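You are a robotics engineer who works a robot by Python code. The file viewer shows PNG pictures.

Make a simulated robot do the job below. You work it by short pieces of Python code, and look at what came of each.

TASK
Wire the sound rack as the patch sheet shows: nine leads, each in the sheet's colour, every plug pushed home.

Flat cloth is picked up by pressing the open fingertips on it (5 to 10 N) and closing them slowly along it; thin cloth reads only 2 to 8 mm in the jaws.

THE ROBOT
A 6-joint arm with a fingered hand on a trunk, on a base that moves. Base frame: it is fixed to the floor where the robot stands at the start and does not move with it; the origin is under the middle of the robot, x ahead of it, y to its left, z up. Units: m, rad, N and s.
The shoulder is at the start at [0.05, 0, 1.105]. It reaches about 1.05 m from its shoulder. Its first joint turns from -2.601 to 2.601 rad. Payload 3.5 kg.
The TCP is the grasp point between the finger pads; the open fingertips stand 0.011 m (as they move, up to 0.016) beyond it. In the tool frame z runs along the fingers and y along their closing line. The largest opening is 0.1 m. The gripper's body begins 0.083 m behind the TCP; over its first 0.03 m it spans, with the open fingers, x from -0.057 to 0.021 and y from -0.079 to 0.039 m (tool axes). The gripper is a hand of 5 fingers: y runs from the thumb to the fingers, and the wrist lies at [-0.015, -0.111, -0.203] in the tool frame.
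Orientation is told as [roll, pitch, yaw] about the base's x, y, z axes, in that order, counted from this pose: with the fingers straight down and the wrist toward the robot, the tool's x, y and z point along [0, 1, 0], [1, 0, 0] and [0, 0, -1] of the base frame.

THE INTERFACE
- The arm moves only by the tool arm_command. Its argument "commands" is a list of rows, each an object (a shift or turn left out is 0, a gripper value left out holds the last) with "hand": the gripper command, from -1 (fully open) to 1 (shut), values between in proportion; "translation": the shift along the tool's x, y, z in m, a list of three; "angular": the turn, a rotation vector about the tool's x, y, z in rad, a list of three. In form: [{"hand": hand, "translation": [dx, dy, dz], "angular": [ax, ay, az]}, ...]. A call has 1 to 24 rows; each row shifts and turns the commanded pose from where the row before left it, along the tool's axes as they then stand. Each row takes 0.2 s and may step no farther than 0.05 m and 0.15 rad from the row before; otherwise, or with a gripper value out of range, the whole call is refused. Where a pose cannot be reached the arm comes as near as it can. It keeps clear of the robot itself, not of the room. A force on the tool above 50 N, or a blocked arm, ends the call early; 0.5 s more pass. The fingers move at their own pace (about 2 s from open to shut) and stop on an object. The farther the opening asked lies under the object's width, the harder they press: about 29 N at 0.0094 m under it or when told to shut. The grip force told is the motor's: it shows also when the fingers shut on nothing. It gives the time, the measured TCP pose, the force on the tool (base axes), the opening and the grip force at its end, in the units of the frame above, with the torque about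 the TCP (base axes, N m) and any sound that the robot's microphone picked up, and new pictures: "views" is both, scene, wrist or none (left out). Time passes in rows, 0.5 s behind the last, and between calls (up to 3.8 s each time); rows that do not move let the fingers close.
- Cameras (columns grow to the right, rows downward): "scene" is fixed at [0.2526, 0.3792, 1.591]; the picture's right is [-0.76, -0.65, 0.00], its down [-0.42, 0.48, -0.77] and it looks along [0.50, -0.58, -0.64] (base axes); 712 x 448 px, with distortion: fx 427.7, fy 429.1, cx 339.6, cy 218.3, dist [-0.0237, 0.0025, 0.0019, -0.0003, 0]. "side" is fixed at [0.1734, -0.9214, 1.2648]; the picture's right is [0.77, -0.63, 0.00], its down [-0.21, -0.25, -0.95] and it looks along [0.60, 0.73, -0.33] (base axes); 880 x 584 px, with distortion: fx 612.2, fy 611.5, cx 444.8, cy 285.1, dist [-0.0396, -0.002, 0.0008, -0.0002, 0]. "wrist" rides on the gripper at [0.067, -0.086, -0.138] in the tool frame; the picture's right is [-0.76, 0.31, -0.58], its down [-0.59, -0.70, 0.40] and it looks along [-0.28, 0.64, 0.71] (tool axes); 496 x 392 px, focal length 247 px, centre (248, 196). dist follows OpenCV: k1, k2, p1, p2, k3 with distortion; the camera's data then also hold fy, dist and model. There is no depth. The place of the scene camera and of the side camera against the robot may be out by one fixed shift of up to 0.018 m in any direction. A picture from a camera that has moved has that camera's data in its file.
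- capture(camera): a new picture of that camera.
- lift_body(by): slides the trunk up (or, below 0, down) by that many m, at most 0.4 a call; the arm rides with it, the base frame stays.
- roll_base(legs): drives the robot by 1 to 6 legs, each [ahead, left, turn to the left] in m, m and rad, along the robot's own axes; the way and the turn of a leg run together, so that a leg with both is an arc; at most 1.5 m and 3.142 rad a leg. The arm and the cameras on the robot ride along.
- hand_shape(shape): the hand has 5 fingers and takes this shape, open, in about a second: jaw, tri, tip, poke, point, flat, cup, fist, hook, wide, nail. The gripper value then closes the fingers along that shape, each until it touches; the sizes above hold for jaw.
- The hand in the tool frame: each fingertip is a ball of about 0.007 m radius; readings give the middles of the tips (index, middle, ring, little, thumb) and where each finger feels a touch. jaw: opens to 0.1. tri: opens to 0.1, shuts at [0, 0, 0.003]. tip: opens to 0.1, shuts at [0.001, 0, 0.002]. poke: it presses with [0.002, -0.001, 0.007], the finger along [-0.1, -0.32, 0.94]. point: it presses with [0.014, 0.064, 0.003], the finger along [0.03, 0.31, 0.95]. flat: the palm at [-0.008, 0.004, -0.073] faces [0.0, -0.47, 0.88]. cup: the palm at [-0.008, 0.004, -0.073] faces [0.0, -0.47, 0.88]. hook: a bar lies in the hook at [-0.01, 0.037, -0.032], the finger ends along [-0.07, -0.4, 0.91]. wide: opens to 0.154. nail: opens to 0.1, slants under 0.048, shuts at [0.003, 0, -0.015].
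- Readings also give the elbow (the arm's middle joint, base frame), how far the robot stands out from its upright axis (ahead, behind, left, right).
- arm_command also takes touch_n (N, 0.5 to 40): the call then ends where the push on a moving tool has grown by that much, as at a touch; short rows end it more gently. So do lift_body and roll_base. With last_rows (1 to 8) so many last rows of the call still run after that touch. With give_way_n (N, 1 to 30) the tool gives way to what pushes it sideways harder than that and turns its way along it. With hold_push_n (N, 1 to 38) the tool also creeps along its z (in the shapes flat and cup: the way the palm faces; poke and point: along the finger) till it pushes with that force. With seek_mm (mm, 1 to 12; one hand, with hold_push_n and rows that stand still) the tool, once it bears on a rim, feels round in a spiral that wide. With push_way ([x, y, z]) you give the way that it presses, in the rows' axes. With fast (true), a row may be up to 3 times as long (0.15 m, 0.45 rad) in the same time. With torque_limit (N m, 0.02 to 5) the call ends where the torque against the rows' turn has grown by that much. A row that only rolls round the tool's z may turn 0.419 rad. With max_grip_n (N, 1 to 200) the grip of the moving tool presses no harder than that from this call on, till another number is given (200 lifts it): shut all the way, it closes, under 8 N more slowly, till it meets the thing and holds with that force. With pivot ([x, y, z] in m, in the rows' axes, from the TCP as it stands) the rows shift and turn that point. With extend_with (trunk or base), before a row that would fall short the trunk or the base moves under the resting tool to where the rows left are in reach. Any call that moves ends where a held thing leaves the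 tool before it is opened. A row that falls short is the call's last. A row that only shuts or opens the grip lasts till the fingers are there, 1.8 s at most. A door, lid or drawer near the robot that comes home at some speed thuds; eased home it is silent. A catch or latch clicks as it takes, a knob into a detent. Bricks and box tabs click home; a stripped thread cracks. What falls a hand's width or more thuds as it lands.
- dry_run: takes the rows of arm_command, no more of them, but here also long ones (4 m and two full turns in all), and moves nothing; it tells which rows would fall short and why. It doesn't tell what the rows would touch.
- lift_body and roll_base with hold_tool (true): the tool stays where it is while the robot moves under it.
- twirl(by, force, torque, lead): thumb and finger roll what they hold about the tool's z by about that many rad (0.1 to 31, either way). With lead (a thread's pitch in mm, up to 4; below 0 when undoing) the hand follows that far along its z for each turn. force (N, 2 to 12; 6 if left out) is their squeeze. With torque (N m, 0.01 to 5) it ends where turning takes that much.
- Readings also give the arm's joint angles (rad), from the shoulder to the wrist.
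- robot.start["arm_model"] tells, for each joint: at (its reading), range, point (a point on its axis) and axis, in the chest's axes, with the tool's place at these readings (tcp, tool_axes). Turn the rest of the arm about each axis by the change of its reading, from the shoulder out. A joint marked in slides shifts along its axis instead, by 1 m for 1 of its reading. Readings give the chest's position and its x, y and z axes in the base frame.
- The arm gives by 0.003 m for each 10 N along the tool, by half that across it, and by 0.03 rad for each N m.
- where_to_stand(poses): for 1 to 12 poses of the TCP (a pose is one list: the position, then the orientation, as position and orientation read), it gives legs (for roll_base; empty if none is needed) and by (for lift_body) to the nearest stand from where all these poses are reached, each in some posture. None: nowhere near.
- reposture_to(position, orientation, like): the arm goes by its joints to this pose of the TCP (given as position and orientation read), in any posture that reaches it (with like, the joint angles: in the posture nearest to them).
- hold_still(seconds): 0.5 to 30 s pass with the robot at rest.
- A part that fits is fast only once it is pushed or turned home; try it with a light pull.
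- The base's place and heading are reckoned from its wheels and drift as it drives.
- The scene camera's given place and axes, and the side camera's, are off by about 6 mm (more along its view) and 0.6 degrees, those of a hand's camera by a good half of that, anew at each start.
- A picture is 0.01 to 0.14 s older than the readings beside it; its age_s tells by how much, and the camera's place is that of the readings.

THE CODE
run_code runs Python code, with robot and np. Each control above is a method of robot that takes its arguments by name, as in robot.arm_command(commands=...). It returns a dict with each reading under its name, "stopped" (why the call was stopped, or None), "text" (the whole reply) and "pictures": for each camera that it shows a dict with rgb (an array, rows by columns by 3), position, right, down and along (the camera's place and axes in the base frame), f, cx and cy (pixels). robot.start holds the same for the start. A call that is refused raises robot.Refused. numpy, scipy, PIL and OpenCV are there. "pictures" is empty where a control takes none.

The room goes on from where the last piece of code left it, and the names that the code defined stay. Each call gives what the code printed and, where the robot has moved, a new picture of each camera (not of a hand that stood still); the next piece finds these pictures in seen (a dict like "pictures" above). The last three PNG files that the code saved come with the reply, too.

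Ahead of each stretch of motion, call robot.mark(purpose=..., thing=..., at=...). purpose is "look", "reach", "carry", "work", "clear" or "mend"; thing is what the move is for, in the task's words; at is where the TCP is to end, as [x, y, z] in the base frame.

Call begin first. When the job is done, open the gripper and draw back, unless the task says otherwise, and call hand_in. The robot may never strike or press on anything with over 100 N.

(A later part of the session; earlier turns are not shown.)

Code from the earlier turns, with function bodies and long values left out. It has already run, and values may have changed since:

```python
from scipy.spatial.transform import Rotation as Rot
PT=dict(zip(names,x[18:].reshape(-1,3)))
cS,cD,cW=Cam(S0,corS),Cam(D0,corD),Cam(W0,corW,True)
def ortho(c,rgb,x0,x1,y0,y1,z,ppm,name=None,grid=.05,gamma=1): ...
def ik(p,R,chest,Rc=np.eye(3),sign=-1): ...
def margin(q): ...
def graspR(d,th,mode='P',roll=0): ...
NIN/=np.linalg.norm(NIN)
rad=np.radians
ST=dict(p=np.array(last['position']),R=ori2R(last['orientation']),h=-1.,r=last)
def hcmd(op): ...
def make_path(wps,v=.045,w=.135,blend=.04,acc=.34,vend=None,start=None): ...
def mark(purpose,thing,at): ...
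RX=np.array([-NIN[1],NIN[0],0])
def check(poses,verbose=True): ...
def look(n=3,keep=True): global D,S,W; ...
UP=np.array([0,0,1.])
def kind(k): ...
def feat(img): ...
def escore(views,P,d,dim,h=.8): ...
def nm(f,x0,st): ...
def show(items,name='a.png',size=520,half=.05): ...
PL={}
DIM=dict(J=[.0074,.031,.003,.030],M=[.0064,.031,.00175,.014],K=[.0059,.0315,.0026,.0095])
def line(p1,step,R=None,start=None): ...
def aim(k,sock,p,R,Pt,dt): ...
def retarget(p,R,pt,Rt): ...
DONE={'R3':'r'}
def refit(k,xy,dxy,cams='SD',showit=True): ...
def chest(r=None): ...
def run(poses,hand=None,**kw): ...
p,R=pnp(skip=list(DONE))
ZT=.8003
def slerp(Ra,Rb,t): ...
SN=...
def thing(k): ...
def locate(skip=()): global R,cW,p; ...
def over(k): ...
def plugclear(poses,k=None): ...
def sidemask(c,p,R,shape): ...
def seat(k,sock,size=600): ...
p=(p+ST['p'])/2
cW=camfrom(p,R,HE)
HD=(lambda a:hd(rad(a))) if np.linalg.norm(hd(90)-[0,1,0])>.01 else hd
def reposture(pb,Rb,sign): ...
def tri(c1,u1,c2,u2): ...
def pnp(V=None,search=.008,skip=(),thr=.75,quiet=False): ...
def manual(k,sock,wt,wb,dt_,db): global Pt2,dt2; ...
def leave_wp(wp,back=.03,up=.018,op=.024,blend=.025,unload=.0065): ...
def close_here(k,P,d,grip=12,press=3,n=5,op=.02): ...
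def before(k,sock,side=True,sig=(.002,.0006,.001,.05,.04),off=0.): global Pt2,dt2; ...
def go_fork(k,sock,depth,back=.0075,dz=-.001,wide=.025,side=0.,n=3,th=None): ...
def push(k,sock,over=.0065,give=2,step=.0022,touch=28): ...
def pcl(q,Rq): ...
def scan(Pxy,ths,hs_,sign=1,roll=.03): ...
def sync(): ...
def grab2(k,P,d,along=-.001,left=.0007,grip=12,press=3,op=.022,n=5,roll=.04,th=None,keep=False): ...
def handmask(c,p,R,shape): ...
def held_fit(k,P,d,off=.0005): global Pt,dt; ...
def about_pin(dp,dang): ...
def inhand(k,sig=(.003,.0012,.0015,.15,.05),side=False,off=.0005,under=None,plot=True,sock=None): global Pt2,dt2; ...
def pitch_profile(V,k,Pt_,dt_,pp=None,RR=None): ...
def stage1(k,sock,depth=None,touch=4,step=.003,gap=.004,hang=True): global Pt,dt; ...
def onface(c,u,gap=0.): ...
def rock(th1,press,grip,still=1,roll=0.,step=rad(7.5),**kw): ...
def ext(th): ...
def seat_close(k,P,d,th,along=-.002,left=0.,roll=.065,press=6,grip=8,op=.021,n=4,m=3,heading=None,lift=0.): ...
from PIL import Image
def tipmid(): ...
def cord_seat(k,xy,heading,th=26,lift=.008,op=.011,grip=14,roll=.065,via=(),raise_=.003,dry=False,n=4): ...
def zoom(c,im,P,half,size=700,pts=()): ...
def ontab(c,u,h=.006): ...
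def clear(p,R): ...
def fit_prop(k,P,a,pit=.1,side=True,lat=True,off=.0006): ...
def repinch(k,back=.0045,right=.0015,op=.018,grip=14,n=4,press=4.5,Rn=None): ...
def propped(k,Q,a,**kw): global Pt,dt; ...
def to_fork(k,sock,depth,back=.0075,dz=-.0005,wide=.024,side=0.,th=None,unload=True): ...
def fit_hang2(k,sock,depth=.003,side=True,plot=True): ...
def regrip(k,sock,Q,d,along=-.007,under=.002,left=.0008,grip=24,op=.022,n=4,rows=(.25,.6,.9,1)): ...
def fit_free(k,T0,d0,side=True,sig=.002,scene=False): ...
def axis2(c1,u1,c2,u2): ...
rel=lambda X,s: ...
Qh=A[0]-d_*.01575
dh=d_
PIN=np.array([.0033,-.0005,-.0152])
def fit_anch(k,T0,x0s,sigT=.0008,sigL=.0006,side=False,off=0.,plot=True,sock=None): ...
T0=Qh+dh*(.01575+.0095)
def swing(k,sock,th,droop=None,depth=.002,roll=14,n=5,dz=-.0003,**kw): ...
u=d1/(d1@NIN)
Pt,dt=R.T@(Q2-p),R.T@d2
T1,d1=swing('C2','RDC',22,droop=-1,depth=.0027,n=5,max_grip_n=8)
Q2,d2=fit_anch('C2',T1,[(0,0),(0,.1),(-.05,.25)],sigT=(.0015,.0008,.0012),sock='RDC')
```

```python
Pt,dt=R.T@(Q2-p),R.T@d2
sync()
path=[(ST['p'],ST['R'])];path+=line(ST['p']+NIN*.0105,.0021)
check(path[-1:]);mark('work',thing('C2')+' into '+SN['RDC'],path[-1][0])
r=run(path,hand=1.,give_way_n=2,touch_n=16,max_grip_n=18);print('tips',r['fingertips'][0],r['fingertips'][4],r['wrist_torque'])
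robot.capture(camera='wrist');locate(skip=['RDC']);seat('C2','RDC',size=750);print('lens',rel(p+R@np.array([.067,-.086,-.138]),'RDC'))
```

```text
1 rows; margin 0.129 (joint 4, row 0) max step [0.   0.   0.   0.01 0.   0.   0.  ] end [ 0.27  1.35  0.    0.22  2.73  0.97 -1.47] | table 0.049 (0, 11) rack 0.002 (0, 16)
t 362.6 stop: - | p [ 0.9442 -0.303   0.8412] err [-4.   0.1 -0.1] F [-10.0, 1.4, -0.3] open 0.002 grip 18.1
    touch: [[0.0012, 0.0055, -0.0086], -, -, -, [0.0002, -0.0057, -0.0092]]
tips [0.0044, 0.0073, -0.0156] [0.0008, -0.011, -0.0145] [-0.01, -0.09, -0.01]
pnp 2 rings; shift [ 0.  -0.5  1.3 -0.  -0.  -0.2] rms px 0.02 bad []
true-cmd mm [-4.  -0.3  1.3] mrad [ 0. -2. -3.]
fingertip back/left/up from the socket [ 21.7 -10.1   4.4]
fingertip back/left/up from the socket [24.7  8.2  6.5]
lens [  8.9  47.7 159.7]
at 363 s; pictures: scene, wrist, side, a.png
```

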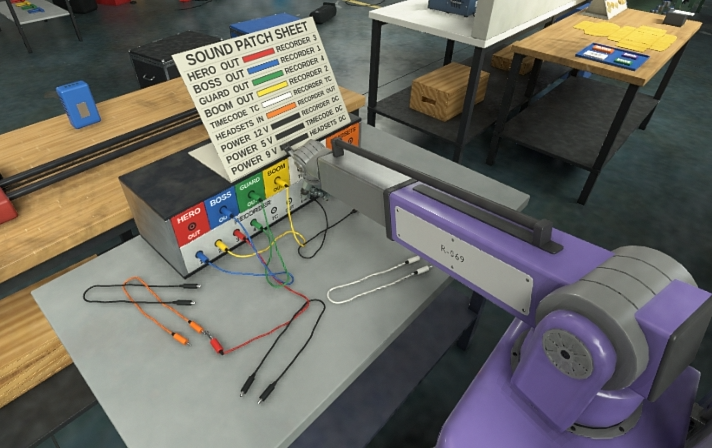

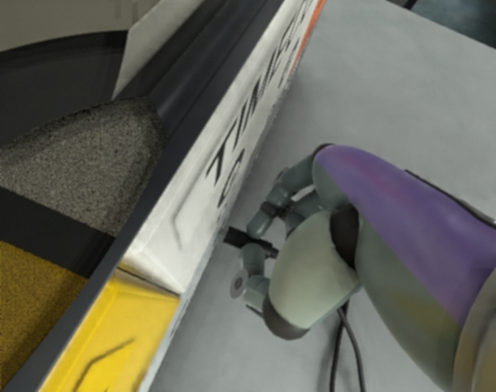

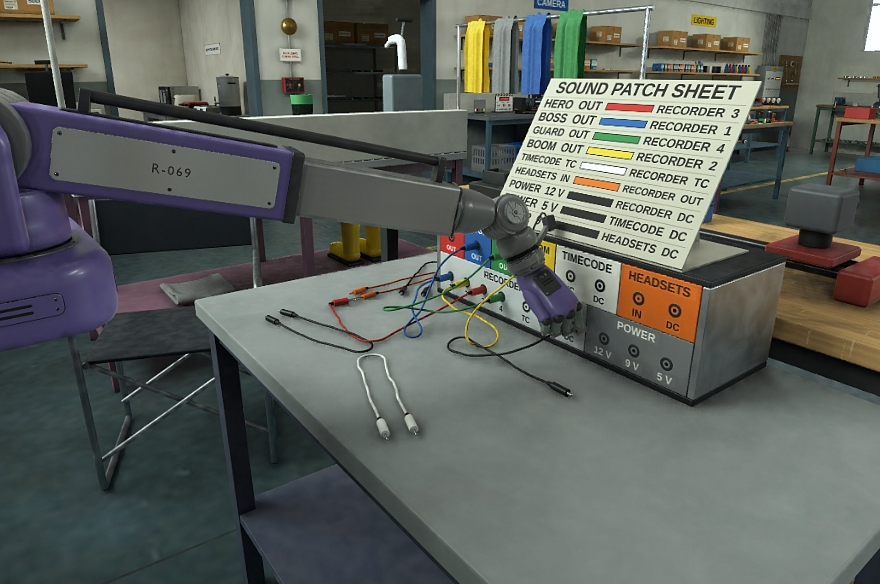

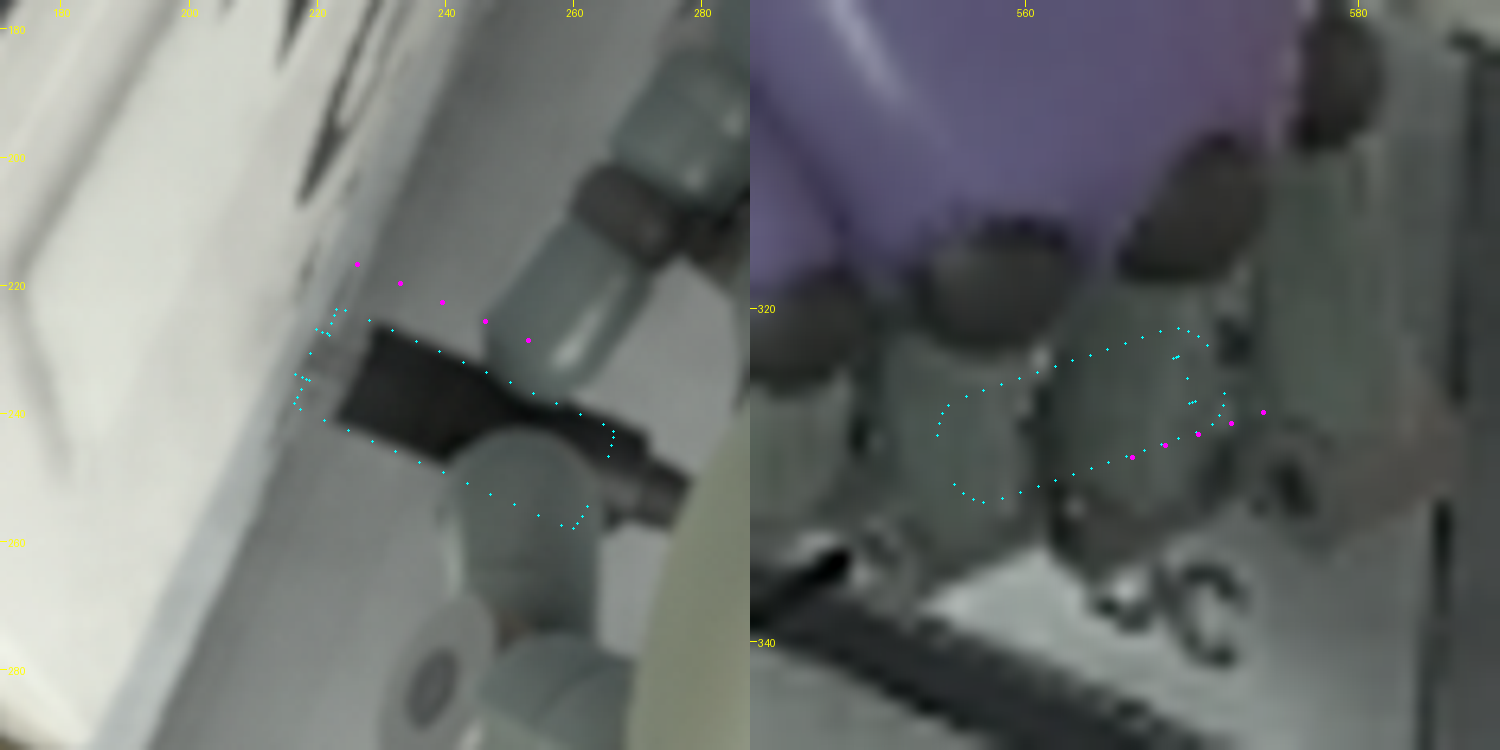

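```python
def push_tilt(k,sock,dist,dth=0,step=.0018,grip=24,touch=14,give=2):
    n=int(np.ceil(dist/step));G=tipmid()+[0,0,.0045];c0=ST['p']+ST['R']@G;path=[]
    for i in range(n):
        f=(i+1)/n;Rn=Rot.from_rotvec(-RX*rad(dth)*min(1,f*1.5)).as_matrix()@ST['R'];path.append((c0+NIN*dist*f-Rn@G,Rn))
    check(path[-1:]);mark('work',thing(k)+' into '+SN[sock],path[-1][0])
    r=run(path,hand=1.,give_way_n=give,touch_n=touch,max_grip_n=grip);print('tips',r['fingertips'][0],r['fingertips'][4],r['wrist_torque'])
    robot.capture(camera='wrist');locate(skip=[sock]);seat(k,sock,size=750);print('lens',rel(p+R@np.array([.067,-.086,-.138]),sock),'theta %.1f'%np.degrees(np.arcsin(R[:,2]@NIN)));return r
r=push_tilt('C2','RDC',.007,dth=2)
```

```text
1 rows; margin 0.132 (joint 4, row 0) max step [0.   0.   0.   0.01 0.   0.04 0.02] end [ 0.27  1.34  0.    0.23  2.73  0.94 -1.45] | table 0.048 (0, 11) rack 0.001 (0, 16)
t 363.8 stop: - | p [ 0.9501 -0.3039  0.8432] err [-5.5 -0.5  1.9] F [-13.4, 0.3, 0.3] open 0.002 grip 24.0
    touch: [[-0.0001, 0.0069, -0.0094], -, -, -, [-0.0009, -0.0056, -0.0088]]
    heard: snap
tips [0.004, 0.0086, -0.0149] [-0.0007, -0.0112, -0.0149] [-0.03, -0.14, -0.06]
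no rings
true-cmd mm [-5.5 -0.5  1.9] mrad [ 1. -4. -4.]
fingertip back/left/up from the socket [ 16.4 -11.4   3.9]
fingertip back/left/up from the socket [20.9  8.2  6.8]
lens [  9.2  47.4 160.7] theta 23.8
at 364 s; pictures: scene, wrist, side, a.png
```

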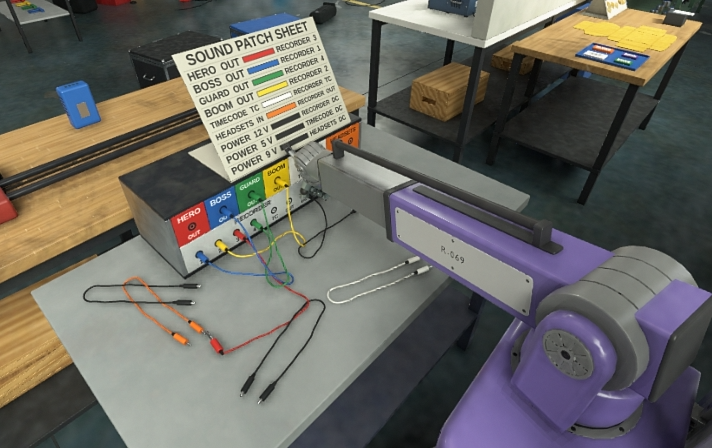

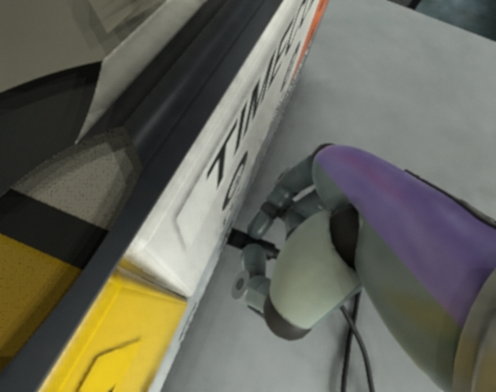

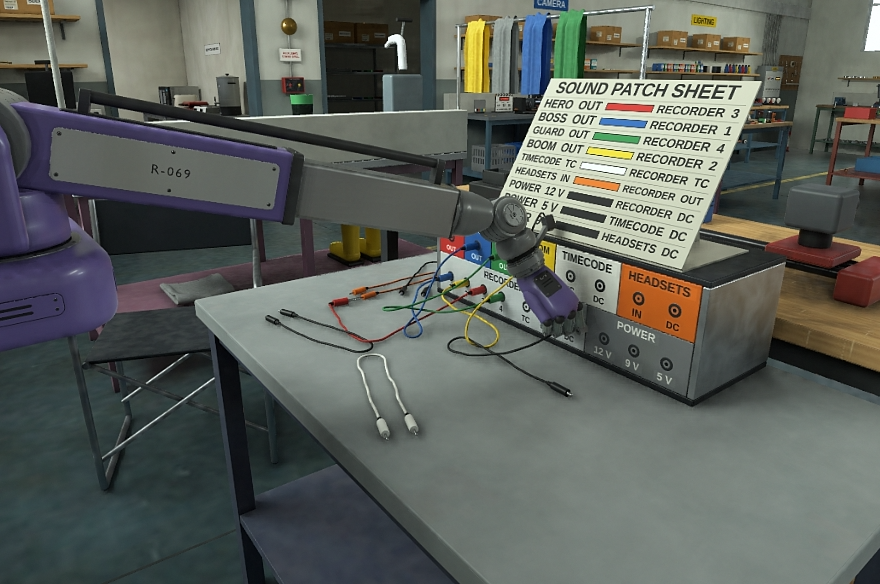

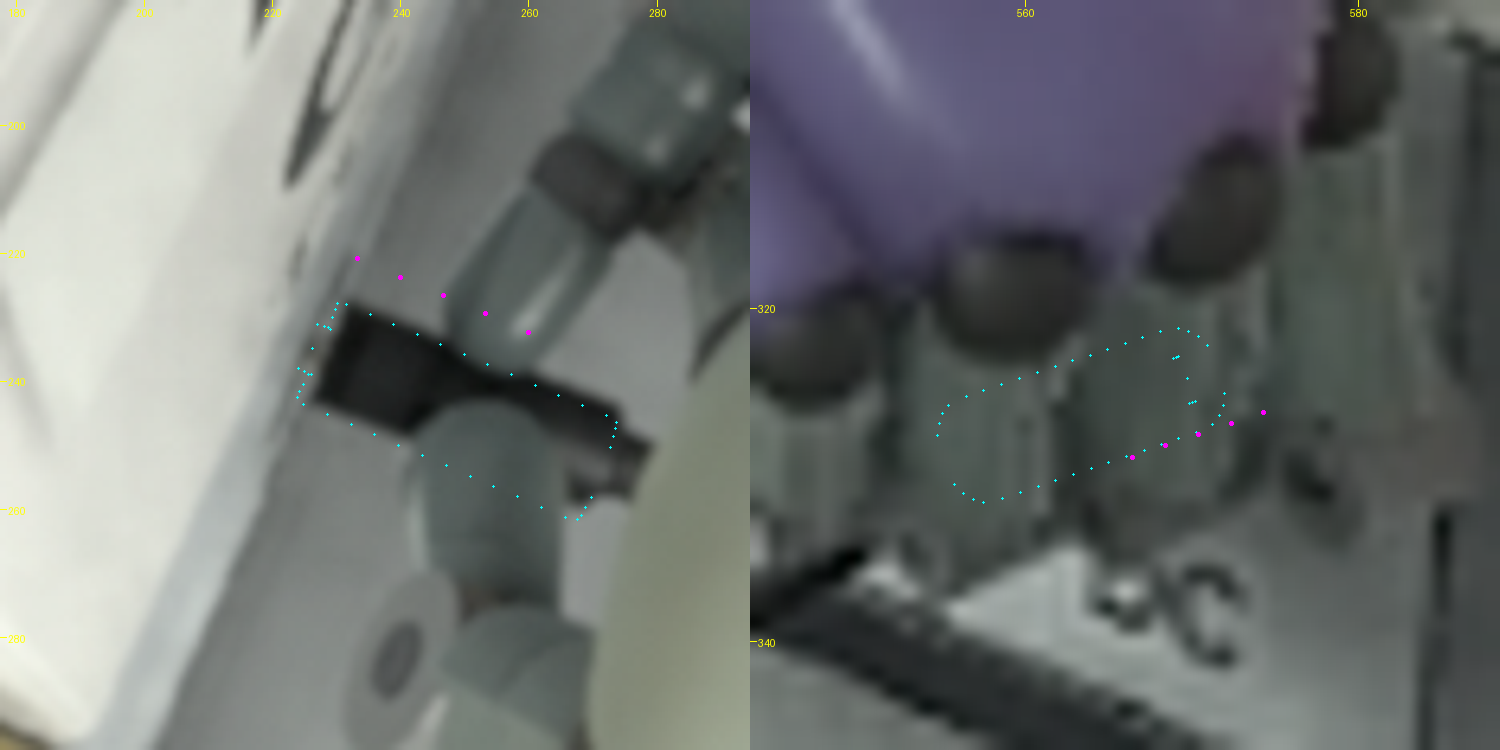

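```python
DONE['RDC']='C'
def extn(th): return .0048*abs(np.sin(th))+.0078*np.cos(th)
def npose(P,heading,th,roll=0.,left=0.):
    Rg=graspR(HD(heading),rad(th),roll=roll);c=P+np.cross(UP,HD(heading))*left;c[2]=ZT+extn(rad(th));return c-Rg@PIN,Rg
def nscan(P,ths,hs_,sign=1):
    print('    '+''.join('%18d'%h for h in hs_))
    for th in ths:
        o=''
        for h in hs_:
            pg,Rg=npose(P,h,th);m=margin(ik(pg,Rg,*chest(),sign));o+='  %5.2f/%d %4.0f%4.0f'%(m[0],m[1],clear(pg,Rg)[1].min()*1e3,pcl(pg,Rg)*1e3)
        print('%3d '%th,o)
it=refit('C1',[.831,-.395],[-.06,-1],'D');show(it)
P,d=PL['C1'];print(np.degrees(np.arctan2(d[1],d[0])))
nscan(P-d*.006,[10,15,22,28],[-90,-82,-75,-68,-60])
Image.fromarray(np.hstack([np.array(ortho(cD,D['rgb'],.72,.98,-.45,-.12,ZT+.002,2400,gamma=.8)),np.array(ortho(cS,S['rgb'],.72,.98,-.45,-.12,ZT+.002,2400,gamma=.8))])).save('b.png')
```

```text
C1 [ 0.8373 -0.3958  0.8059] [-0.1114 -0.9938  0.    ]
-96.39554896086494
                   -90               -82               -75               -68               -60
 10    -0.10/3  -34  42  -0.03/3  -25  40   0.03/3  -16  40   0.09/3   -5  41   0.17/3    4  39
 15    -0.08/3  -33  34  -0.01/3  -22  34   0.06/3  -11  35   0.13/3    1  32   0.21/3   11  27
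 22    -0.05/3  -32  23   0.03/3  -18  25   0.10/3   -5  18   0.18/3   10  13   0.28/3   21  14
 28    -0.04/3  -31  14   0.05/3  -15   7   0.13/3    0  -1   0.22/3   17  -2   0.32/3   29   7
at 364 s; pictures: a.png, b.png
```

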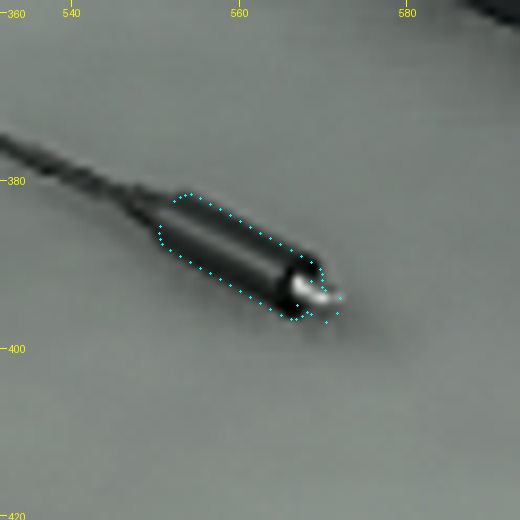

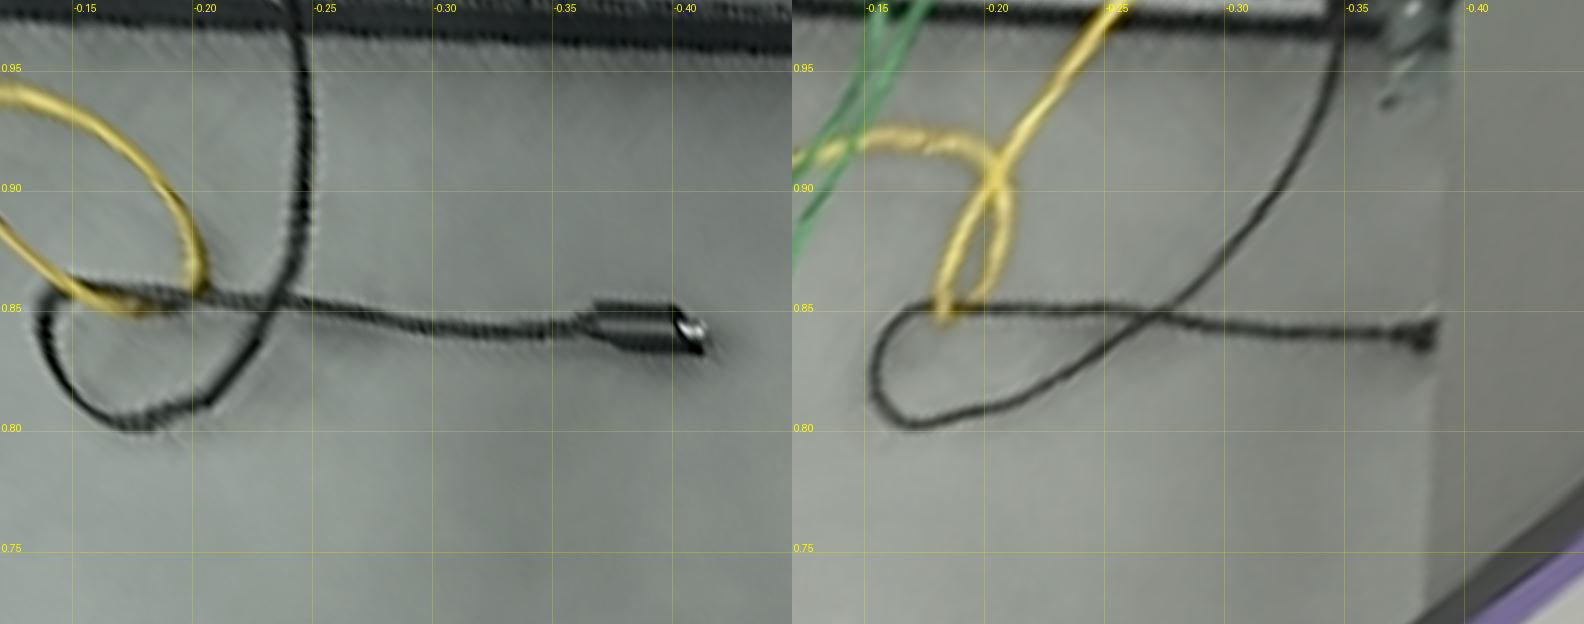

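```python
def leave_n(wp,back=.03,up=.018,op=.026,blend=.025,v=.045):
    """unload, open, draw back along the plug and go on to the waypoints"""
    p0=p-NIN*.001;R0_=ST['R']
    rest=make_path([(p0-NIN*back+[0,0,up],R0_)]+wp,blend=blend,acc=.25,start=(p0,R0_),v=v)
    path=[((ST['p']+p0)/2,R0_),(p0,R0_),(p0,R0_)]+rest
    check(path[3:]);plugclear(path[6:]);return path
P,d=PL['C1'];d=HD(-94);PL['C1']=(P,d)
pg,Rg=npose(P-d*.006,-68,20)
path=leave_n([(pg+[-.005,0,.05],slerp(ST['R'],Rg,.6)),(pg+[0,0,.03],Rg),(pg+[0,0,.009],Rg)],back=.035)
print([round(clear(*q)[1].min()*1e3) for q in path])
mark('clear',thing('C2'),path[6][0])
r=run(path,hcmd(.026));ST['h']=hcmd(.026)
robot.capture(camera='wrist');P,d=over('C1');print(P,d,np.degrees(np.arctan2(d[1],d[0])))
```

```text
14 rows; margin 0.126 (joint 4, row 1) max step [0.01 0.01 0.   0.02 0.06 0.09 0.12] end [ 0.3   1.29  0.    0.3   2.51  1.65 -0.5 ] | table 0.019 (13, 4) rack 0.008 (13, 17)
gap to seated plugs 0.022, pin to rack 9.000
[4, 7, 7, 18, 36, 47, 48, 48, 49, 50, 50, 42, 31, 22, 15, 8, 8]
t 367.6 stop: - | p [ 0.8381 -0.3912  0.8006] err [ 0.1  0.7 -2.3] F [0.1, -0.4, -0.2] open 0.026 grip 0.1
no rings
true-cmd mm [ 0.1  0.7 -2.3] mrad [-0. -2. -1.]
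planned plug from pinch along/left/up mm [  6.7  -0.  -10.1] turn 0.0
seen plug from pinch along/left/up mm [  5.9  -0.7 -10.1] turn 0.022
[ 0.8367 -0.395   0.8059] [-0.0477 -0.9989  0.    ] -92.73300151043188
at 368 s; pictures: scene, wrist, side, a.png
```

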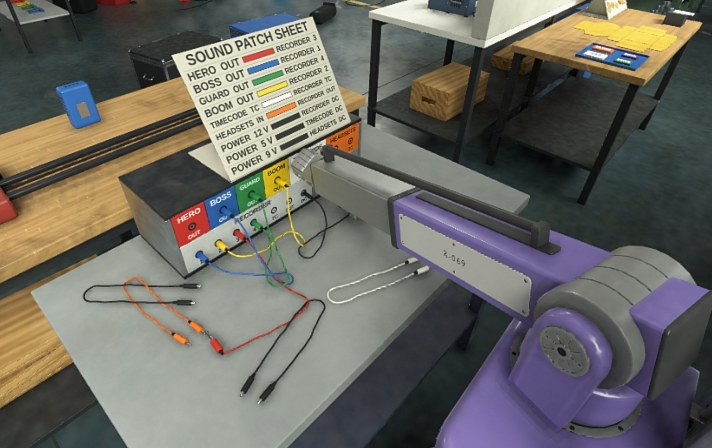

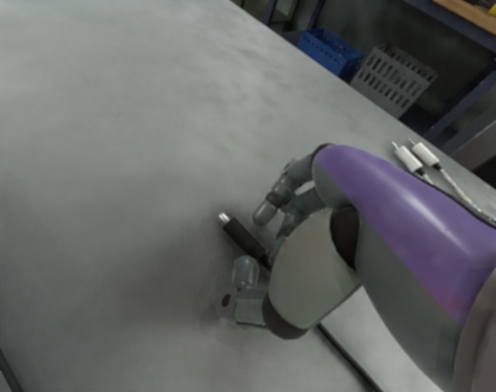

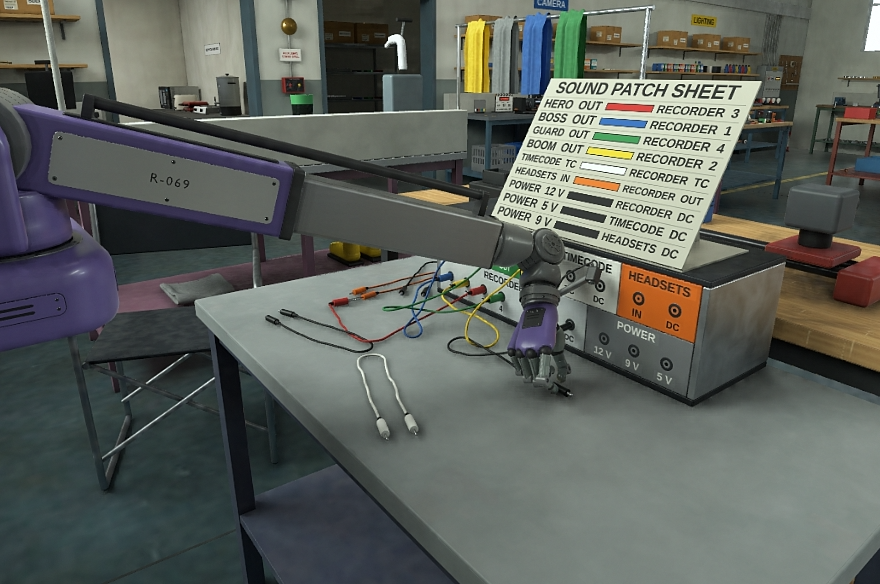

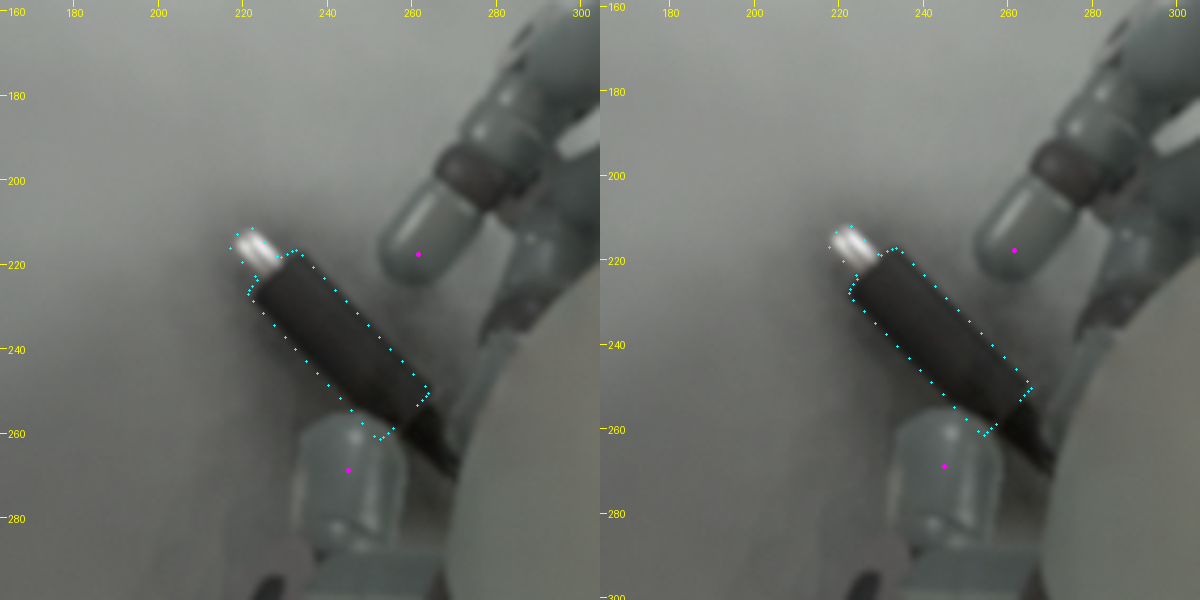

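```python
def ngrab(k,P,d,along=-.006,left=0.,grip=10,press=3,op=.024,n=4,m=2,Rg=None):
    global Pt,dt
    sync();Rg=R.copy() if Rg is None else Rg;th=np.arccos(-Rg[2,2])
    c=P+d*along+np.cross(UP,d)*left;c[2]=ZT+extn(th);tgt=c-Rg@PIN;p1,R1=retarget(p,R,tgt,Rg);p0=ST['p'].copy();e=p1-p0
    path=[(p0+e*[.8,.8,.5],slerp(ST['R'],R1,.7)),(p1,R1)]+[(p1,R1)]*(m+n)
    mark('reach',thing(k),tgt)
    r=run(path,[hcmd(op)]*(2+m)+[1]*n,hold_push_n=press,push_way=[float(v) for v in Rg.T@[0,0,-1.]],max_grip_n=grip);ST['h']=1.
    print('tips',r['fingertips'][0],r['fingertips'][4])
    held_fit(k,P,d,off=0.);sync();t=np.array(r['fingertips']);print('tips along from centre',[round(float((t[i]-Pt)@dt),4) for i in(0,4)],'heights',((t[[0,4]]@R.T+p)[:,2]-ZT).round(4))
ngrab('C1',P,d,along=-.005)
```

```text
t 369.8 stop: - | p [ 0.8373 -0.3921  0.7927] err [ 0.1 -0.  -1.2] F [0.5, 0.5, -0.7] open 0.0085 grip 5.8
    mean force: [-0.01, -0.46, 2.76]
    touch: [[0.0037, 0.0066, -0.0141], -, -, -, [0.0013, -0.008, -0.0146]]
tips [0.0039, 0.0101, -0.0159] [0.003, -0.0137, -0.0161]
no rings
true-cmd mm [ 0.1 -0.  -1.2] mrad [ 4. -2.  2.]
in hand [ 0.0067  0.0007 -0.0116] [0.9131 0.241  0.3289] under the tips by 3.0 mm
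tips along from centre [-0.0017, -0.0084] heights [0.0086 0.0086]
at 370 s; pictures: scene, wrist, side, a.png
```

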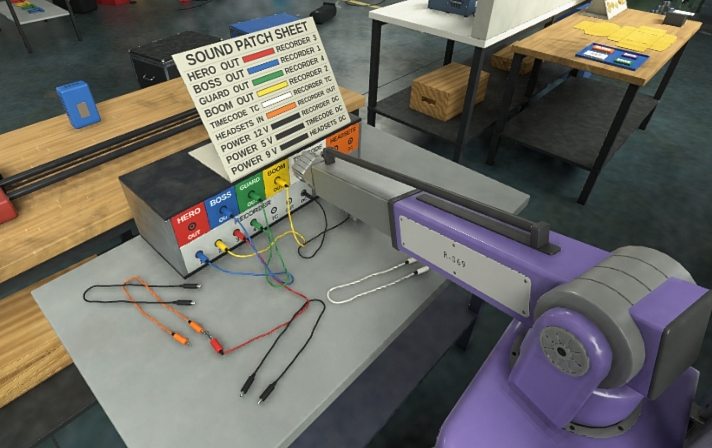

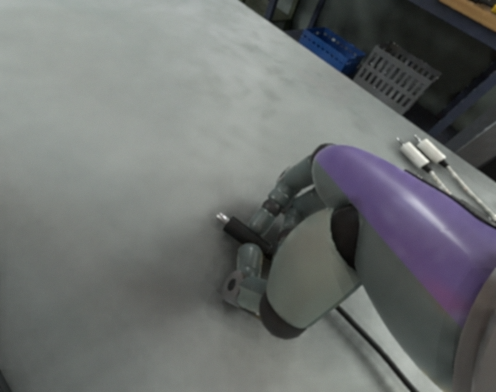

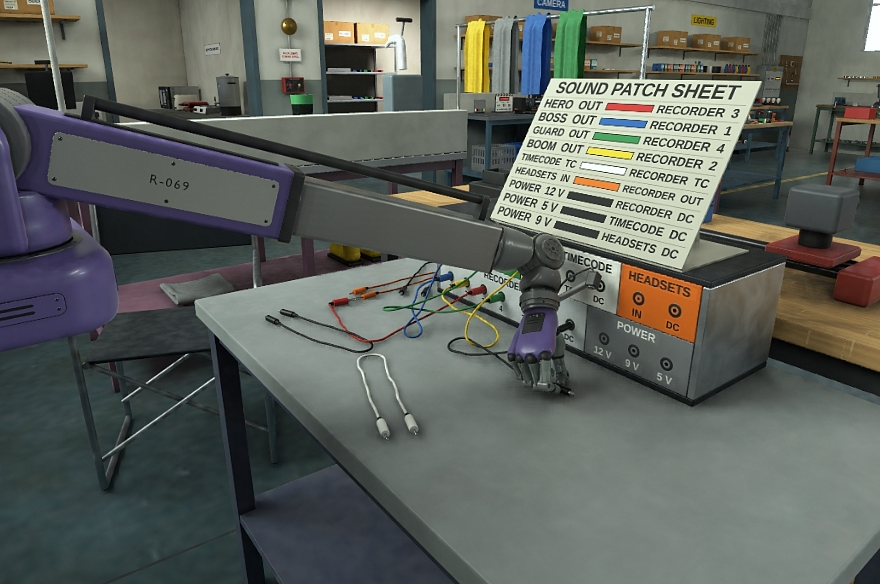

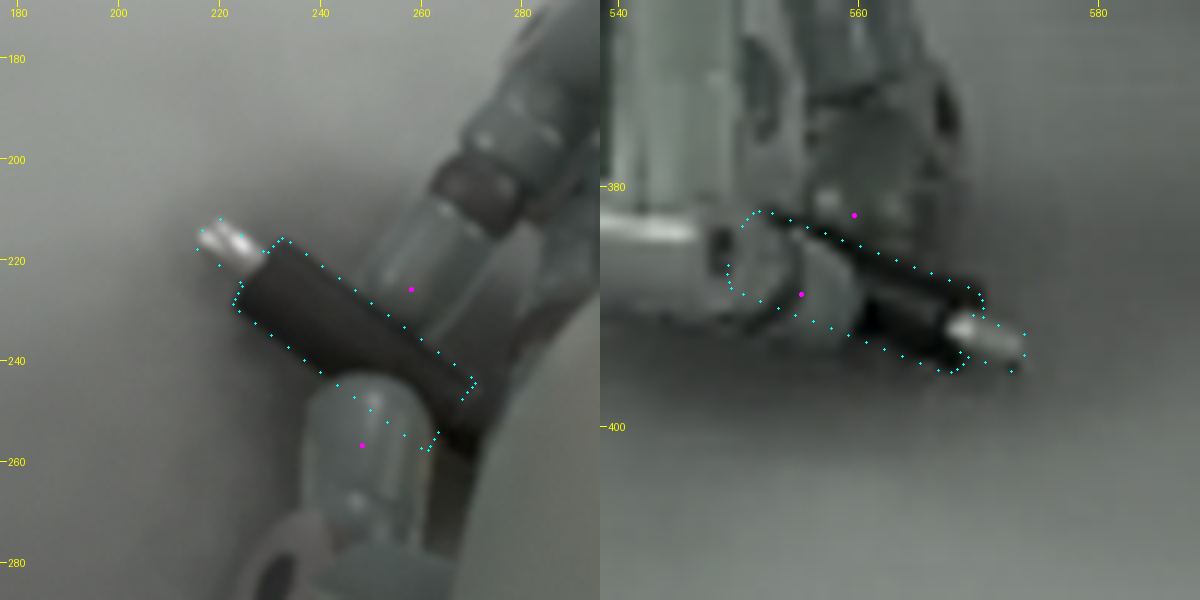

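```python
r=run([(ST['p'],ST['R'])]*3,1.,hold_push_n=2,push_way=[float(v) for v in R.T@[0,0,-1.]],max_grip_n=16);print('tips',r['fingertips'][0],r['fingertips'][4])
held_fit('C1',p+R@Pt,R@dt,off=0.);sync()
```

```text
t 371.0 stop: - | p [ 0.838  -0.3917  0.7927] err [0.7 0.4 0. ] F [1.0, -0.3, 2.2] open 0.006 grip 14.0
    mean force: [0.41, 0.34, 1.85]
    touch: [[0.0043, 0.0063, -0.0148], -, -, -, [0.0014, -0.0062, -0.0153]]
tips [0.0043, 0.0098, -0.016] [0.0033, -0.0111, -0.0155]
no rings
true-cmd mm [0.7 0.4 0. ] mrad [-1.  2.  0.]
in hand [ 0.0073  0.0006 -0.0114] [0.9267 0.1713 0.3346] under the tips by 2.9 mm
at 371 s; pictures: scene, wrist, side, a.png
```

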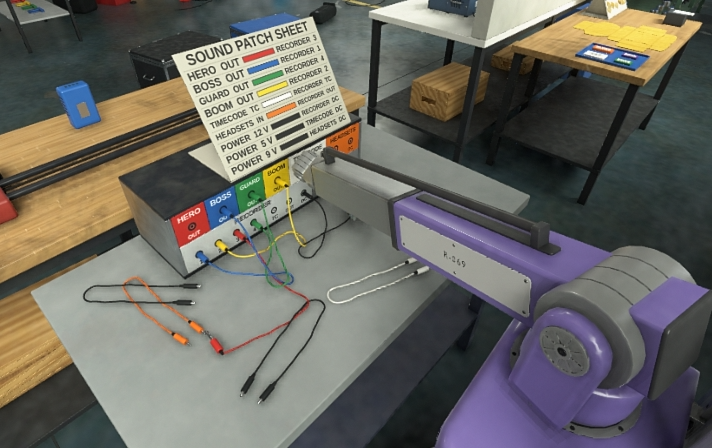

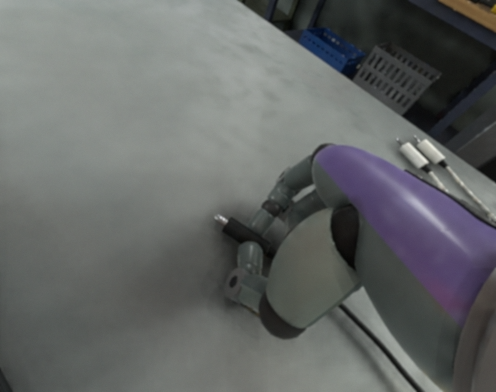

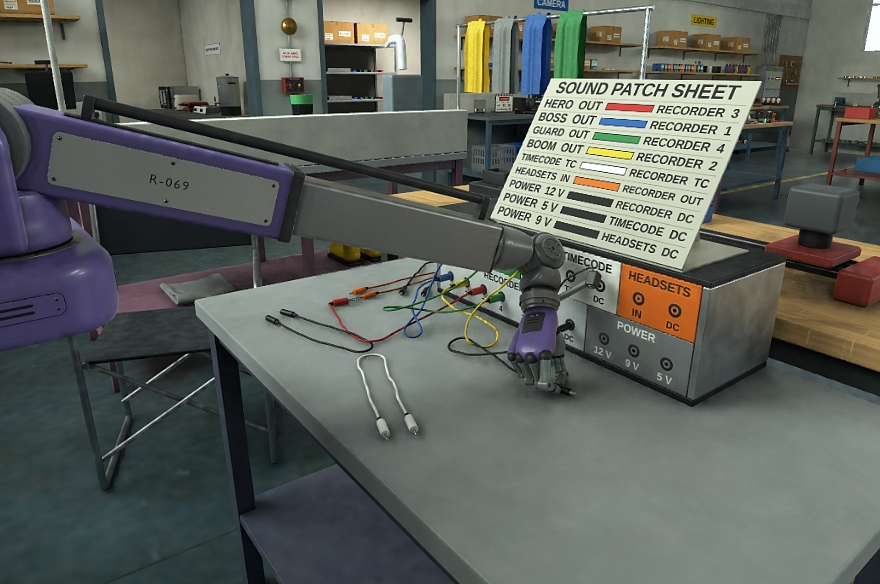

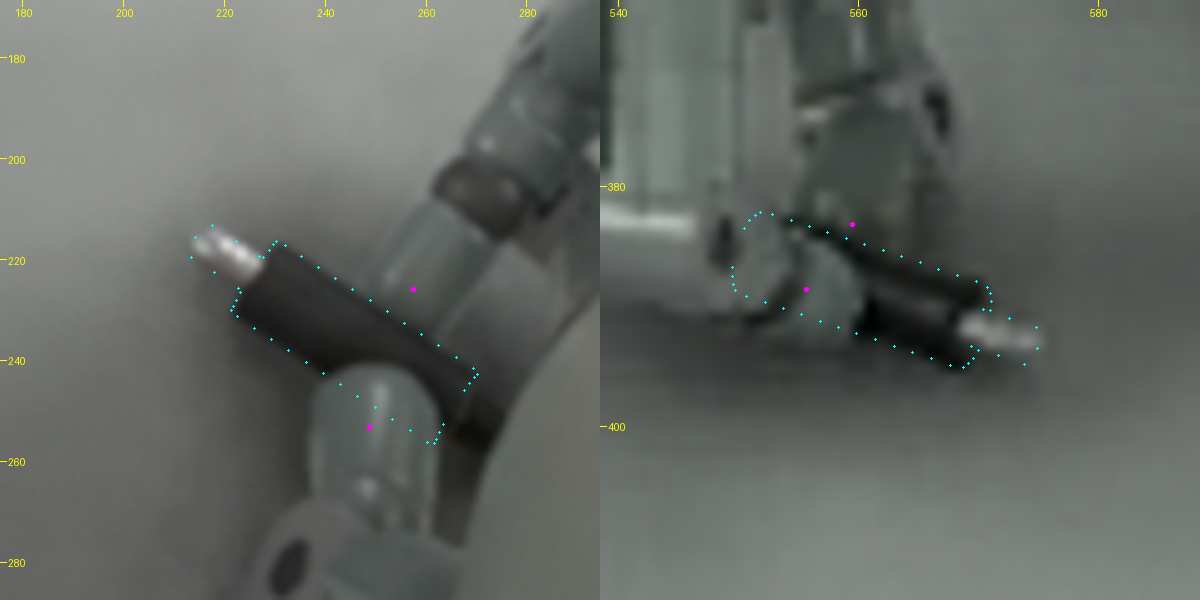

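```python
Rw=graspR(HD(-35),rad(21),roll=rad(5));pw=np.array([.85,-.385,.848])-Rw@PIN
path=make_path([(ST['p']+[0,0,.018],ST['R']),(pw,Rw)],v=.02,w=.12,blend=.012,acc=.3);check(path);plugclear(path,'C1')
mark('carry',thing('C1'),path[-1][0])
r=run(path,1.,max_grip_n=14);print('tips',r['fingertips'][0],r['fingertips'][4])
robot.capture(camera='wrist');locate()
def held2(k,ths=(0,10,20),yaws=(0,.1),under=.0043,side=True,sig=(.003,.0008,.001,.08,.25),sock=None,plot=True,wD=.7):
    """plug in the nail grip, from both cameras"""
    dm=DIM[kind(k)];mid=tipmid();vs=[(cW,feat(W['f32']),1,handmask(cW,p,R,W['rgb'].shape))]
    if side: vs.append((cD,feat(D['f32']),wD,sidemask(cD,p,R,D['rgb'].shape)))
    al0=(Pt-mid)@dt;th0=np.arctan2(dt[2],dt[0]);y0=yaws[0]
    def un(x):
        th=x[4];y=x[3];dd=np.array([np.cos(th)*np.sqrt(1-y*y),y,np.sin(th)*np.sqrt(1-y*y)]);e=np.array([-np.sin(th),0,np.cos(th)])
        return mid+np.array([0,x[1],0])+e*(under+x[2])+dd*(al0+x[0]),dd
    def f(x,h):
        a,b=un(x);return -escore(vs,p+R@a,R@b,dm,h)+.012*np.sum(((x-[0,0,0,y0,th0])/np.array(sig))**2)
    res=[]
    for th in ths:
        for y in yaws:
            x=np.array([0,0,0,y,rad(th)])
            for h in(1.4,.8): o=nm(lambda x:f(x,h),x,[.001,.0006,.0006,.03,.05]);x=o.x
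            res.append((o.fun,x))
    res.sort(key=lambda v:v[0])
    for s,x in res[:3]: print(round(s,3),'along %.1f side %.1f under %.1f yaw %.3f theta_rel %.1f'%(-(al0+x[0])*1e3,x[1]*1e3,(under+x[2])*1e3,x[3],np.degrees(x[4])))
    a,b=un(res[0][1])
    if sock: aim(k,sock,p,R,a,b)
    if plot: show([(c,im['rgb'],p+R@a,R@b,dm,[PT[sock]] if sock else []) for c,im in((cW,W),(cD,D))],size=750,half=.035)
    return a,b
Pt2,dt2=held2('C1');print(Pt2,dt2)
```

```text
9 rows; margin 0.185 (joint 3, row 0) max step [0.   0.01 0.   0.01 0.02 0.07 0.08] end [ 0.32  1.31  0.    0.21  2.46  1.25 -0.94] | table 0.014 (0, 4) rack 0.008 (0, 17)
gap to seated plugs 0.020, pin to rack 0.088
t 373.2 stop: - | p [ 0.8518 -0.3862  0.8327] err [-0.7 -0.5  0.1] F [0.1, 0.0, 0.1] open 0.006 grip 6.4
    touch: [[0.0045, 0.0061, -0.0133], -, -, -, [0.0009, -0.0066, -0.0144]]
tips [0.0045, 0.0109, -0.014] [0.0033, -0.0111, -0.0155]
pnp 3 rings; shift [-0.7 -0.6 -0.5 -0.2 -0.2  1.2] rms px 0.04 bad []
true-cmd mm [-1.4 -1.1 -0.5] mrad [ 2. -3. -5.]
-3.271 along -3.9 side 1.7 under 5.2 yaw 0.083 theta_rel 13.8
-3.271 along -3.9 side 1.7 under 5.2 yaw 0.083 theta_rel 13.8
-3.271 along -3.9 side 1.7 under 5.2 yaw 0.083 theta_rel 13.8
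[ 0.0065  0.0019 -0.0088] [0.968  0.0831 0.2369]
at 373 s; pictures: scene, wrist, side, a.png
```

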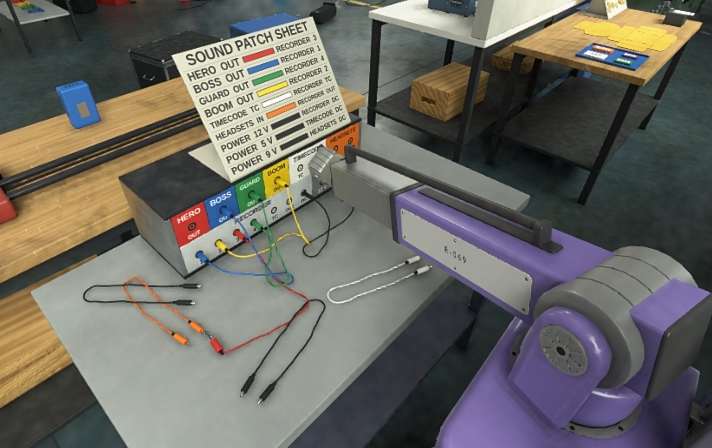

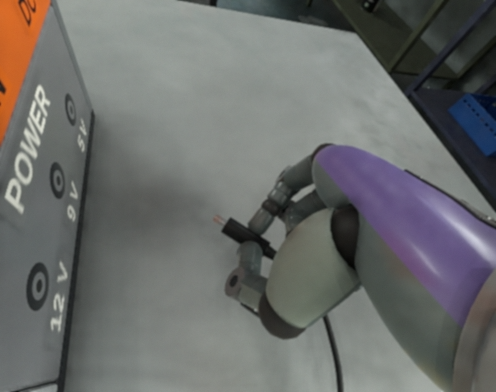

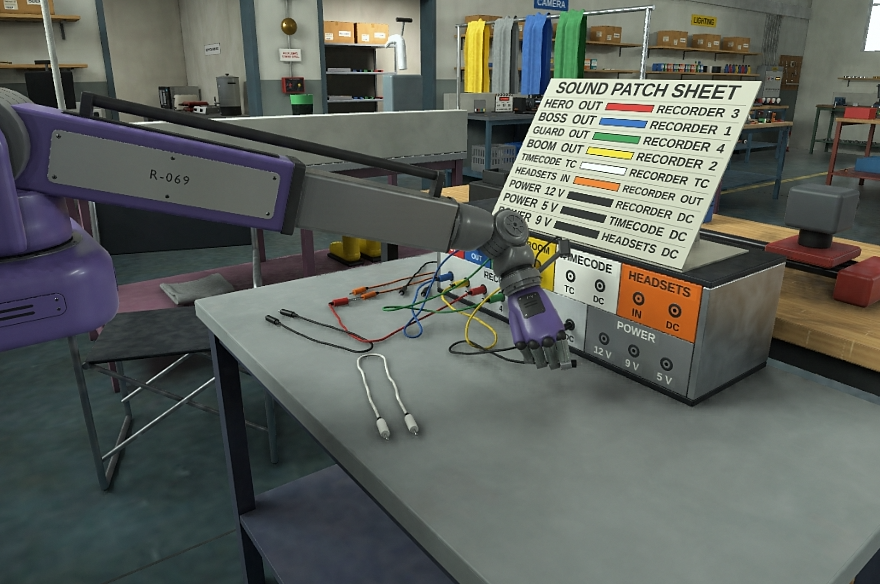

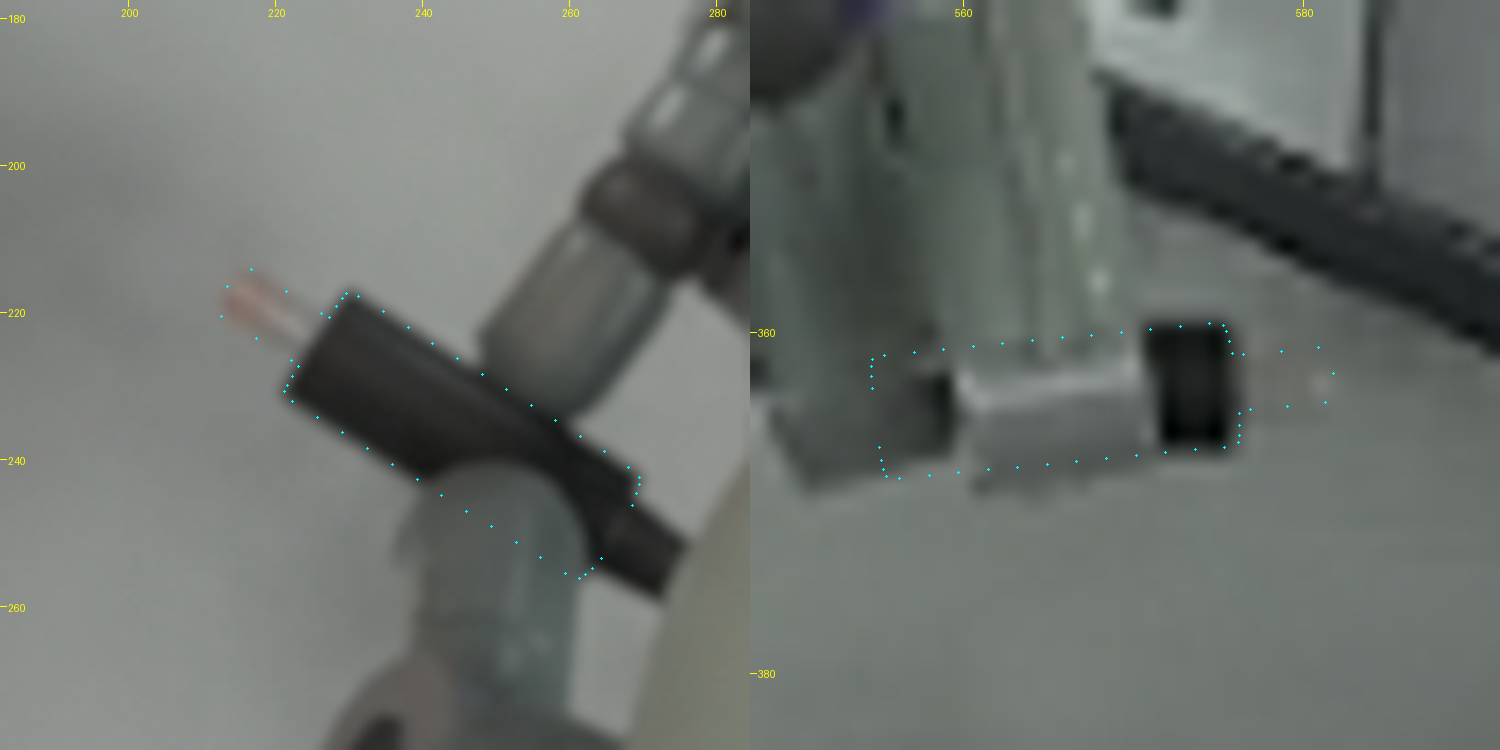

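```python
r=run([(ST['p'],ST['R'])]*3,1.,max_grip_n=28);print('tips',r['fingertips'][0],r['fingertips'][4])
robot.capture(camera='wrist');locate()
Pt2,dt2=held2('C1',wD=1.);print(Pt2,dt2)
```

```text
t 374.0 stop: - | p [ 0.8518 -0.3861  0.8326] err [-0.7 -0.4 -0. ] F [0.8, 0.0, 0.0] open 0.0045 grip 12.6
    mean force: [0.07, 0.04, -0.2]
    touch: [[0.0044, 0.0045, -0.0141], -, -, -, [0.0036, -0.007, -0.0132]]
tips [0.0047, 0.0099, -0.0155] [0.003, -0.0112, -0.0146]
pnp 3 rings; shift [-1.  -0.6 -0.3 -0.1 -0.1  0.6] rms px 0.02 bad []
true-cmd mm [-1.6 -1.  -0.4] mrad [ 0. -4. -5.]
-3.278 along -5.4 side 1.6 under 5.9 yaw -0.050 theta_rel 13.7
-3.278 along -5.4 side 1.6 under 5.9 yaw -0.050 theta_rel 13.7
-3.278 along -5.4 side 1.6 under 5.9 yaw -0.050 theta_rel 13.7
[ 0.0077  0.0006 -0.0081] [ 0.9704 -0.0503  0.2362]
at 374 s; pictures: scene, wrist, side, a.png
```

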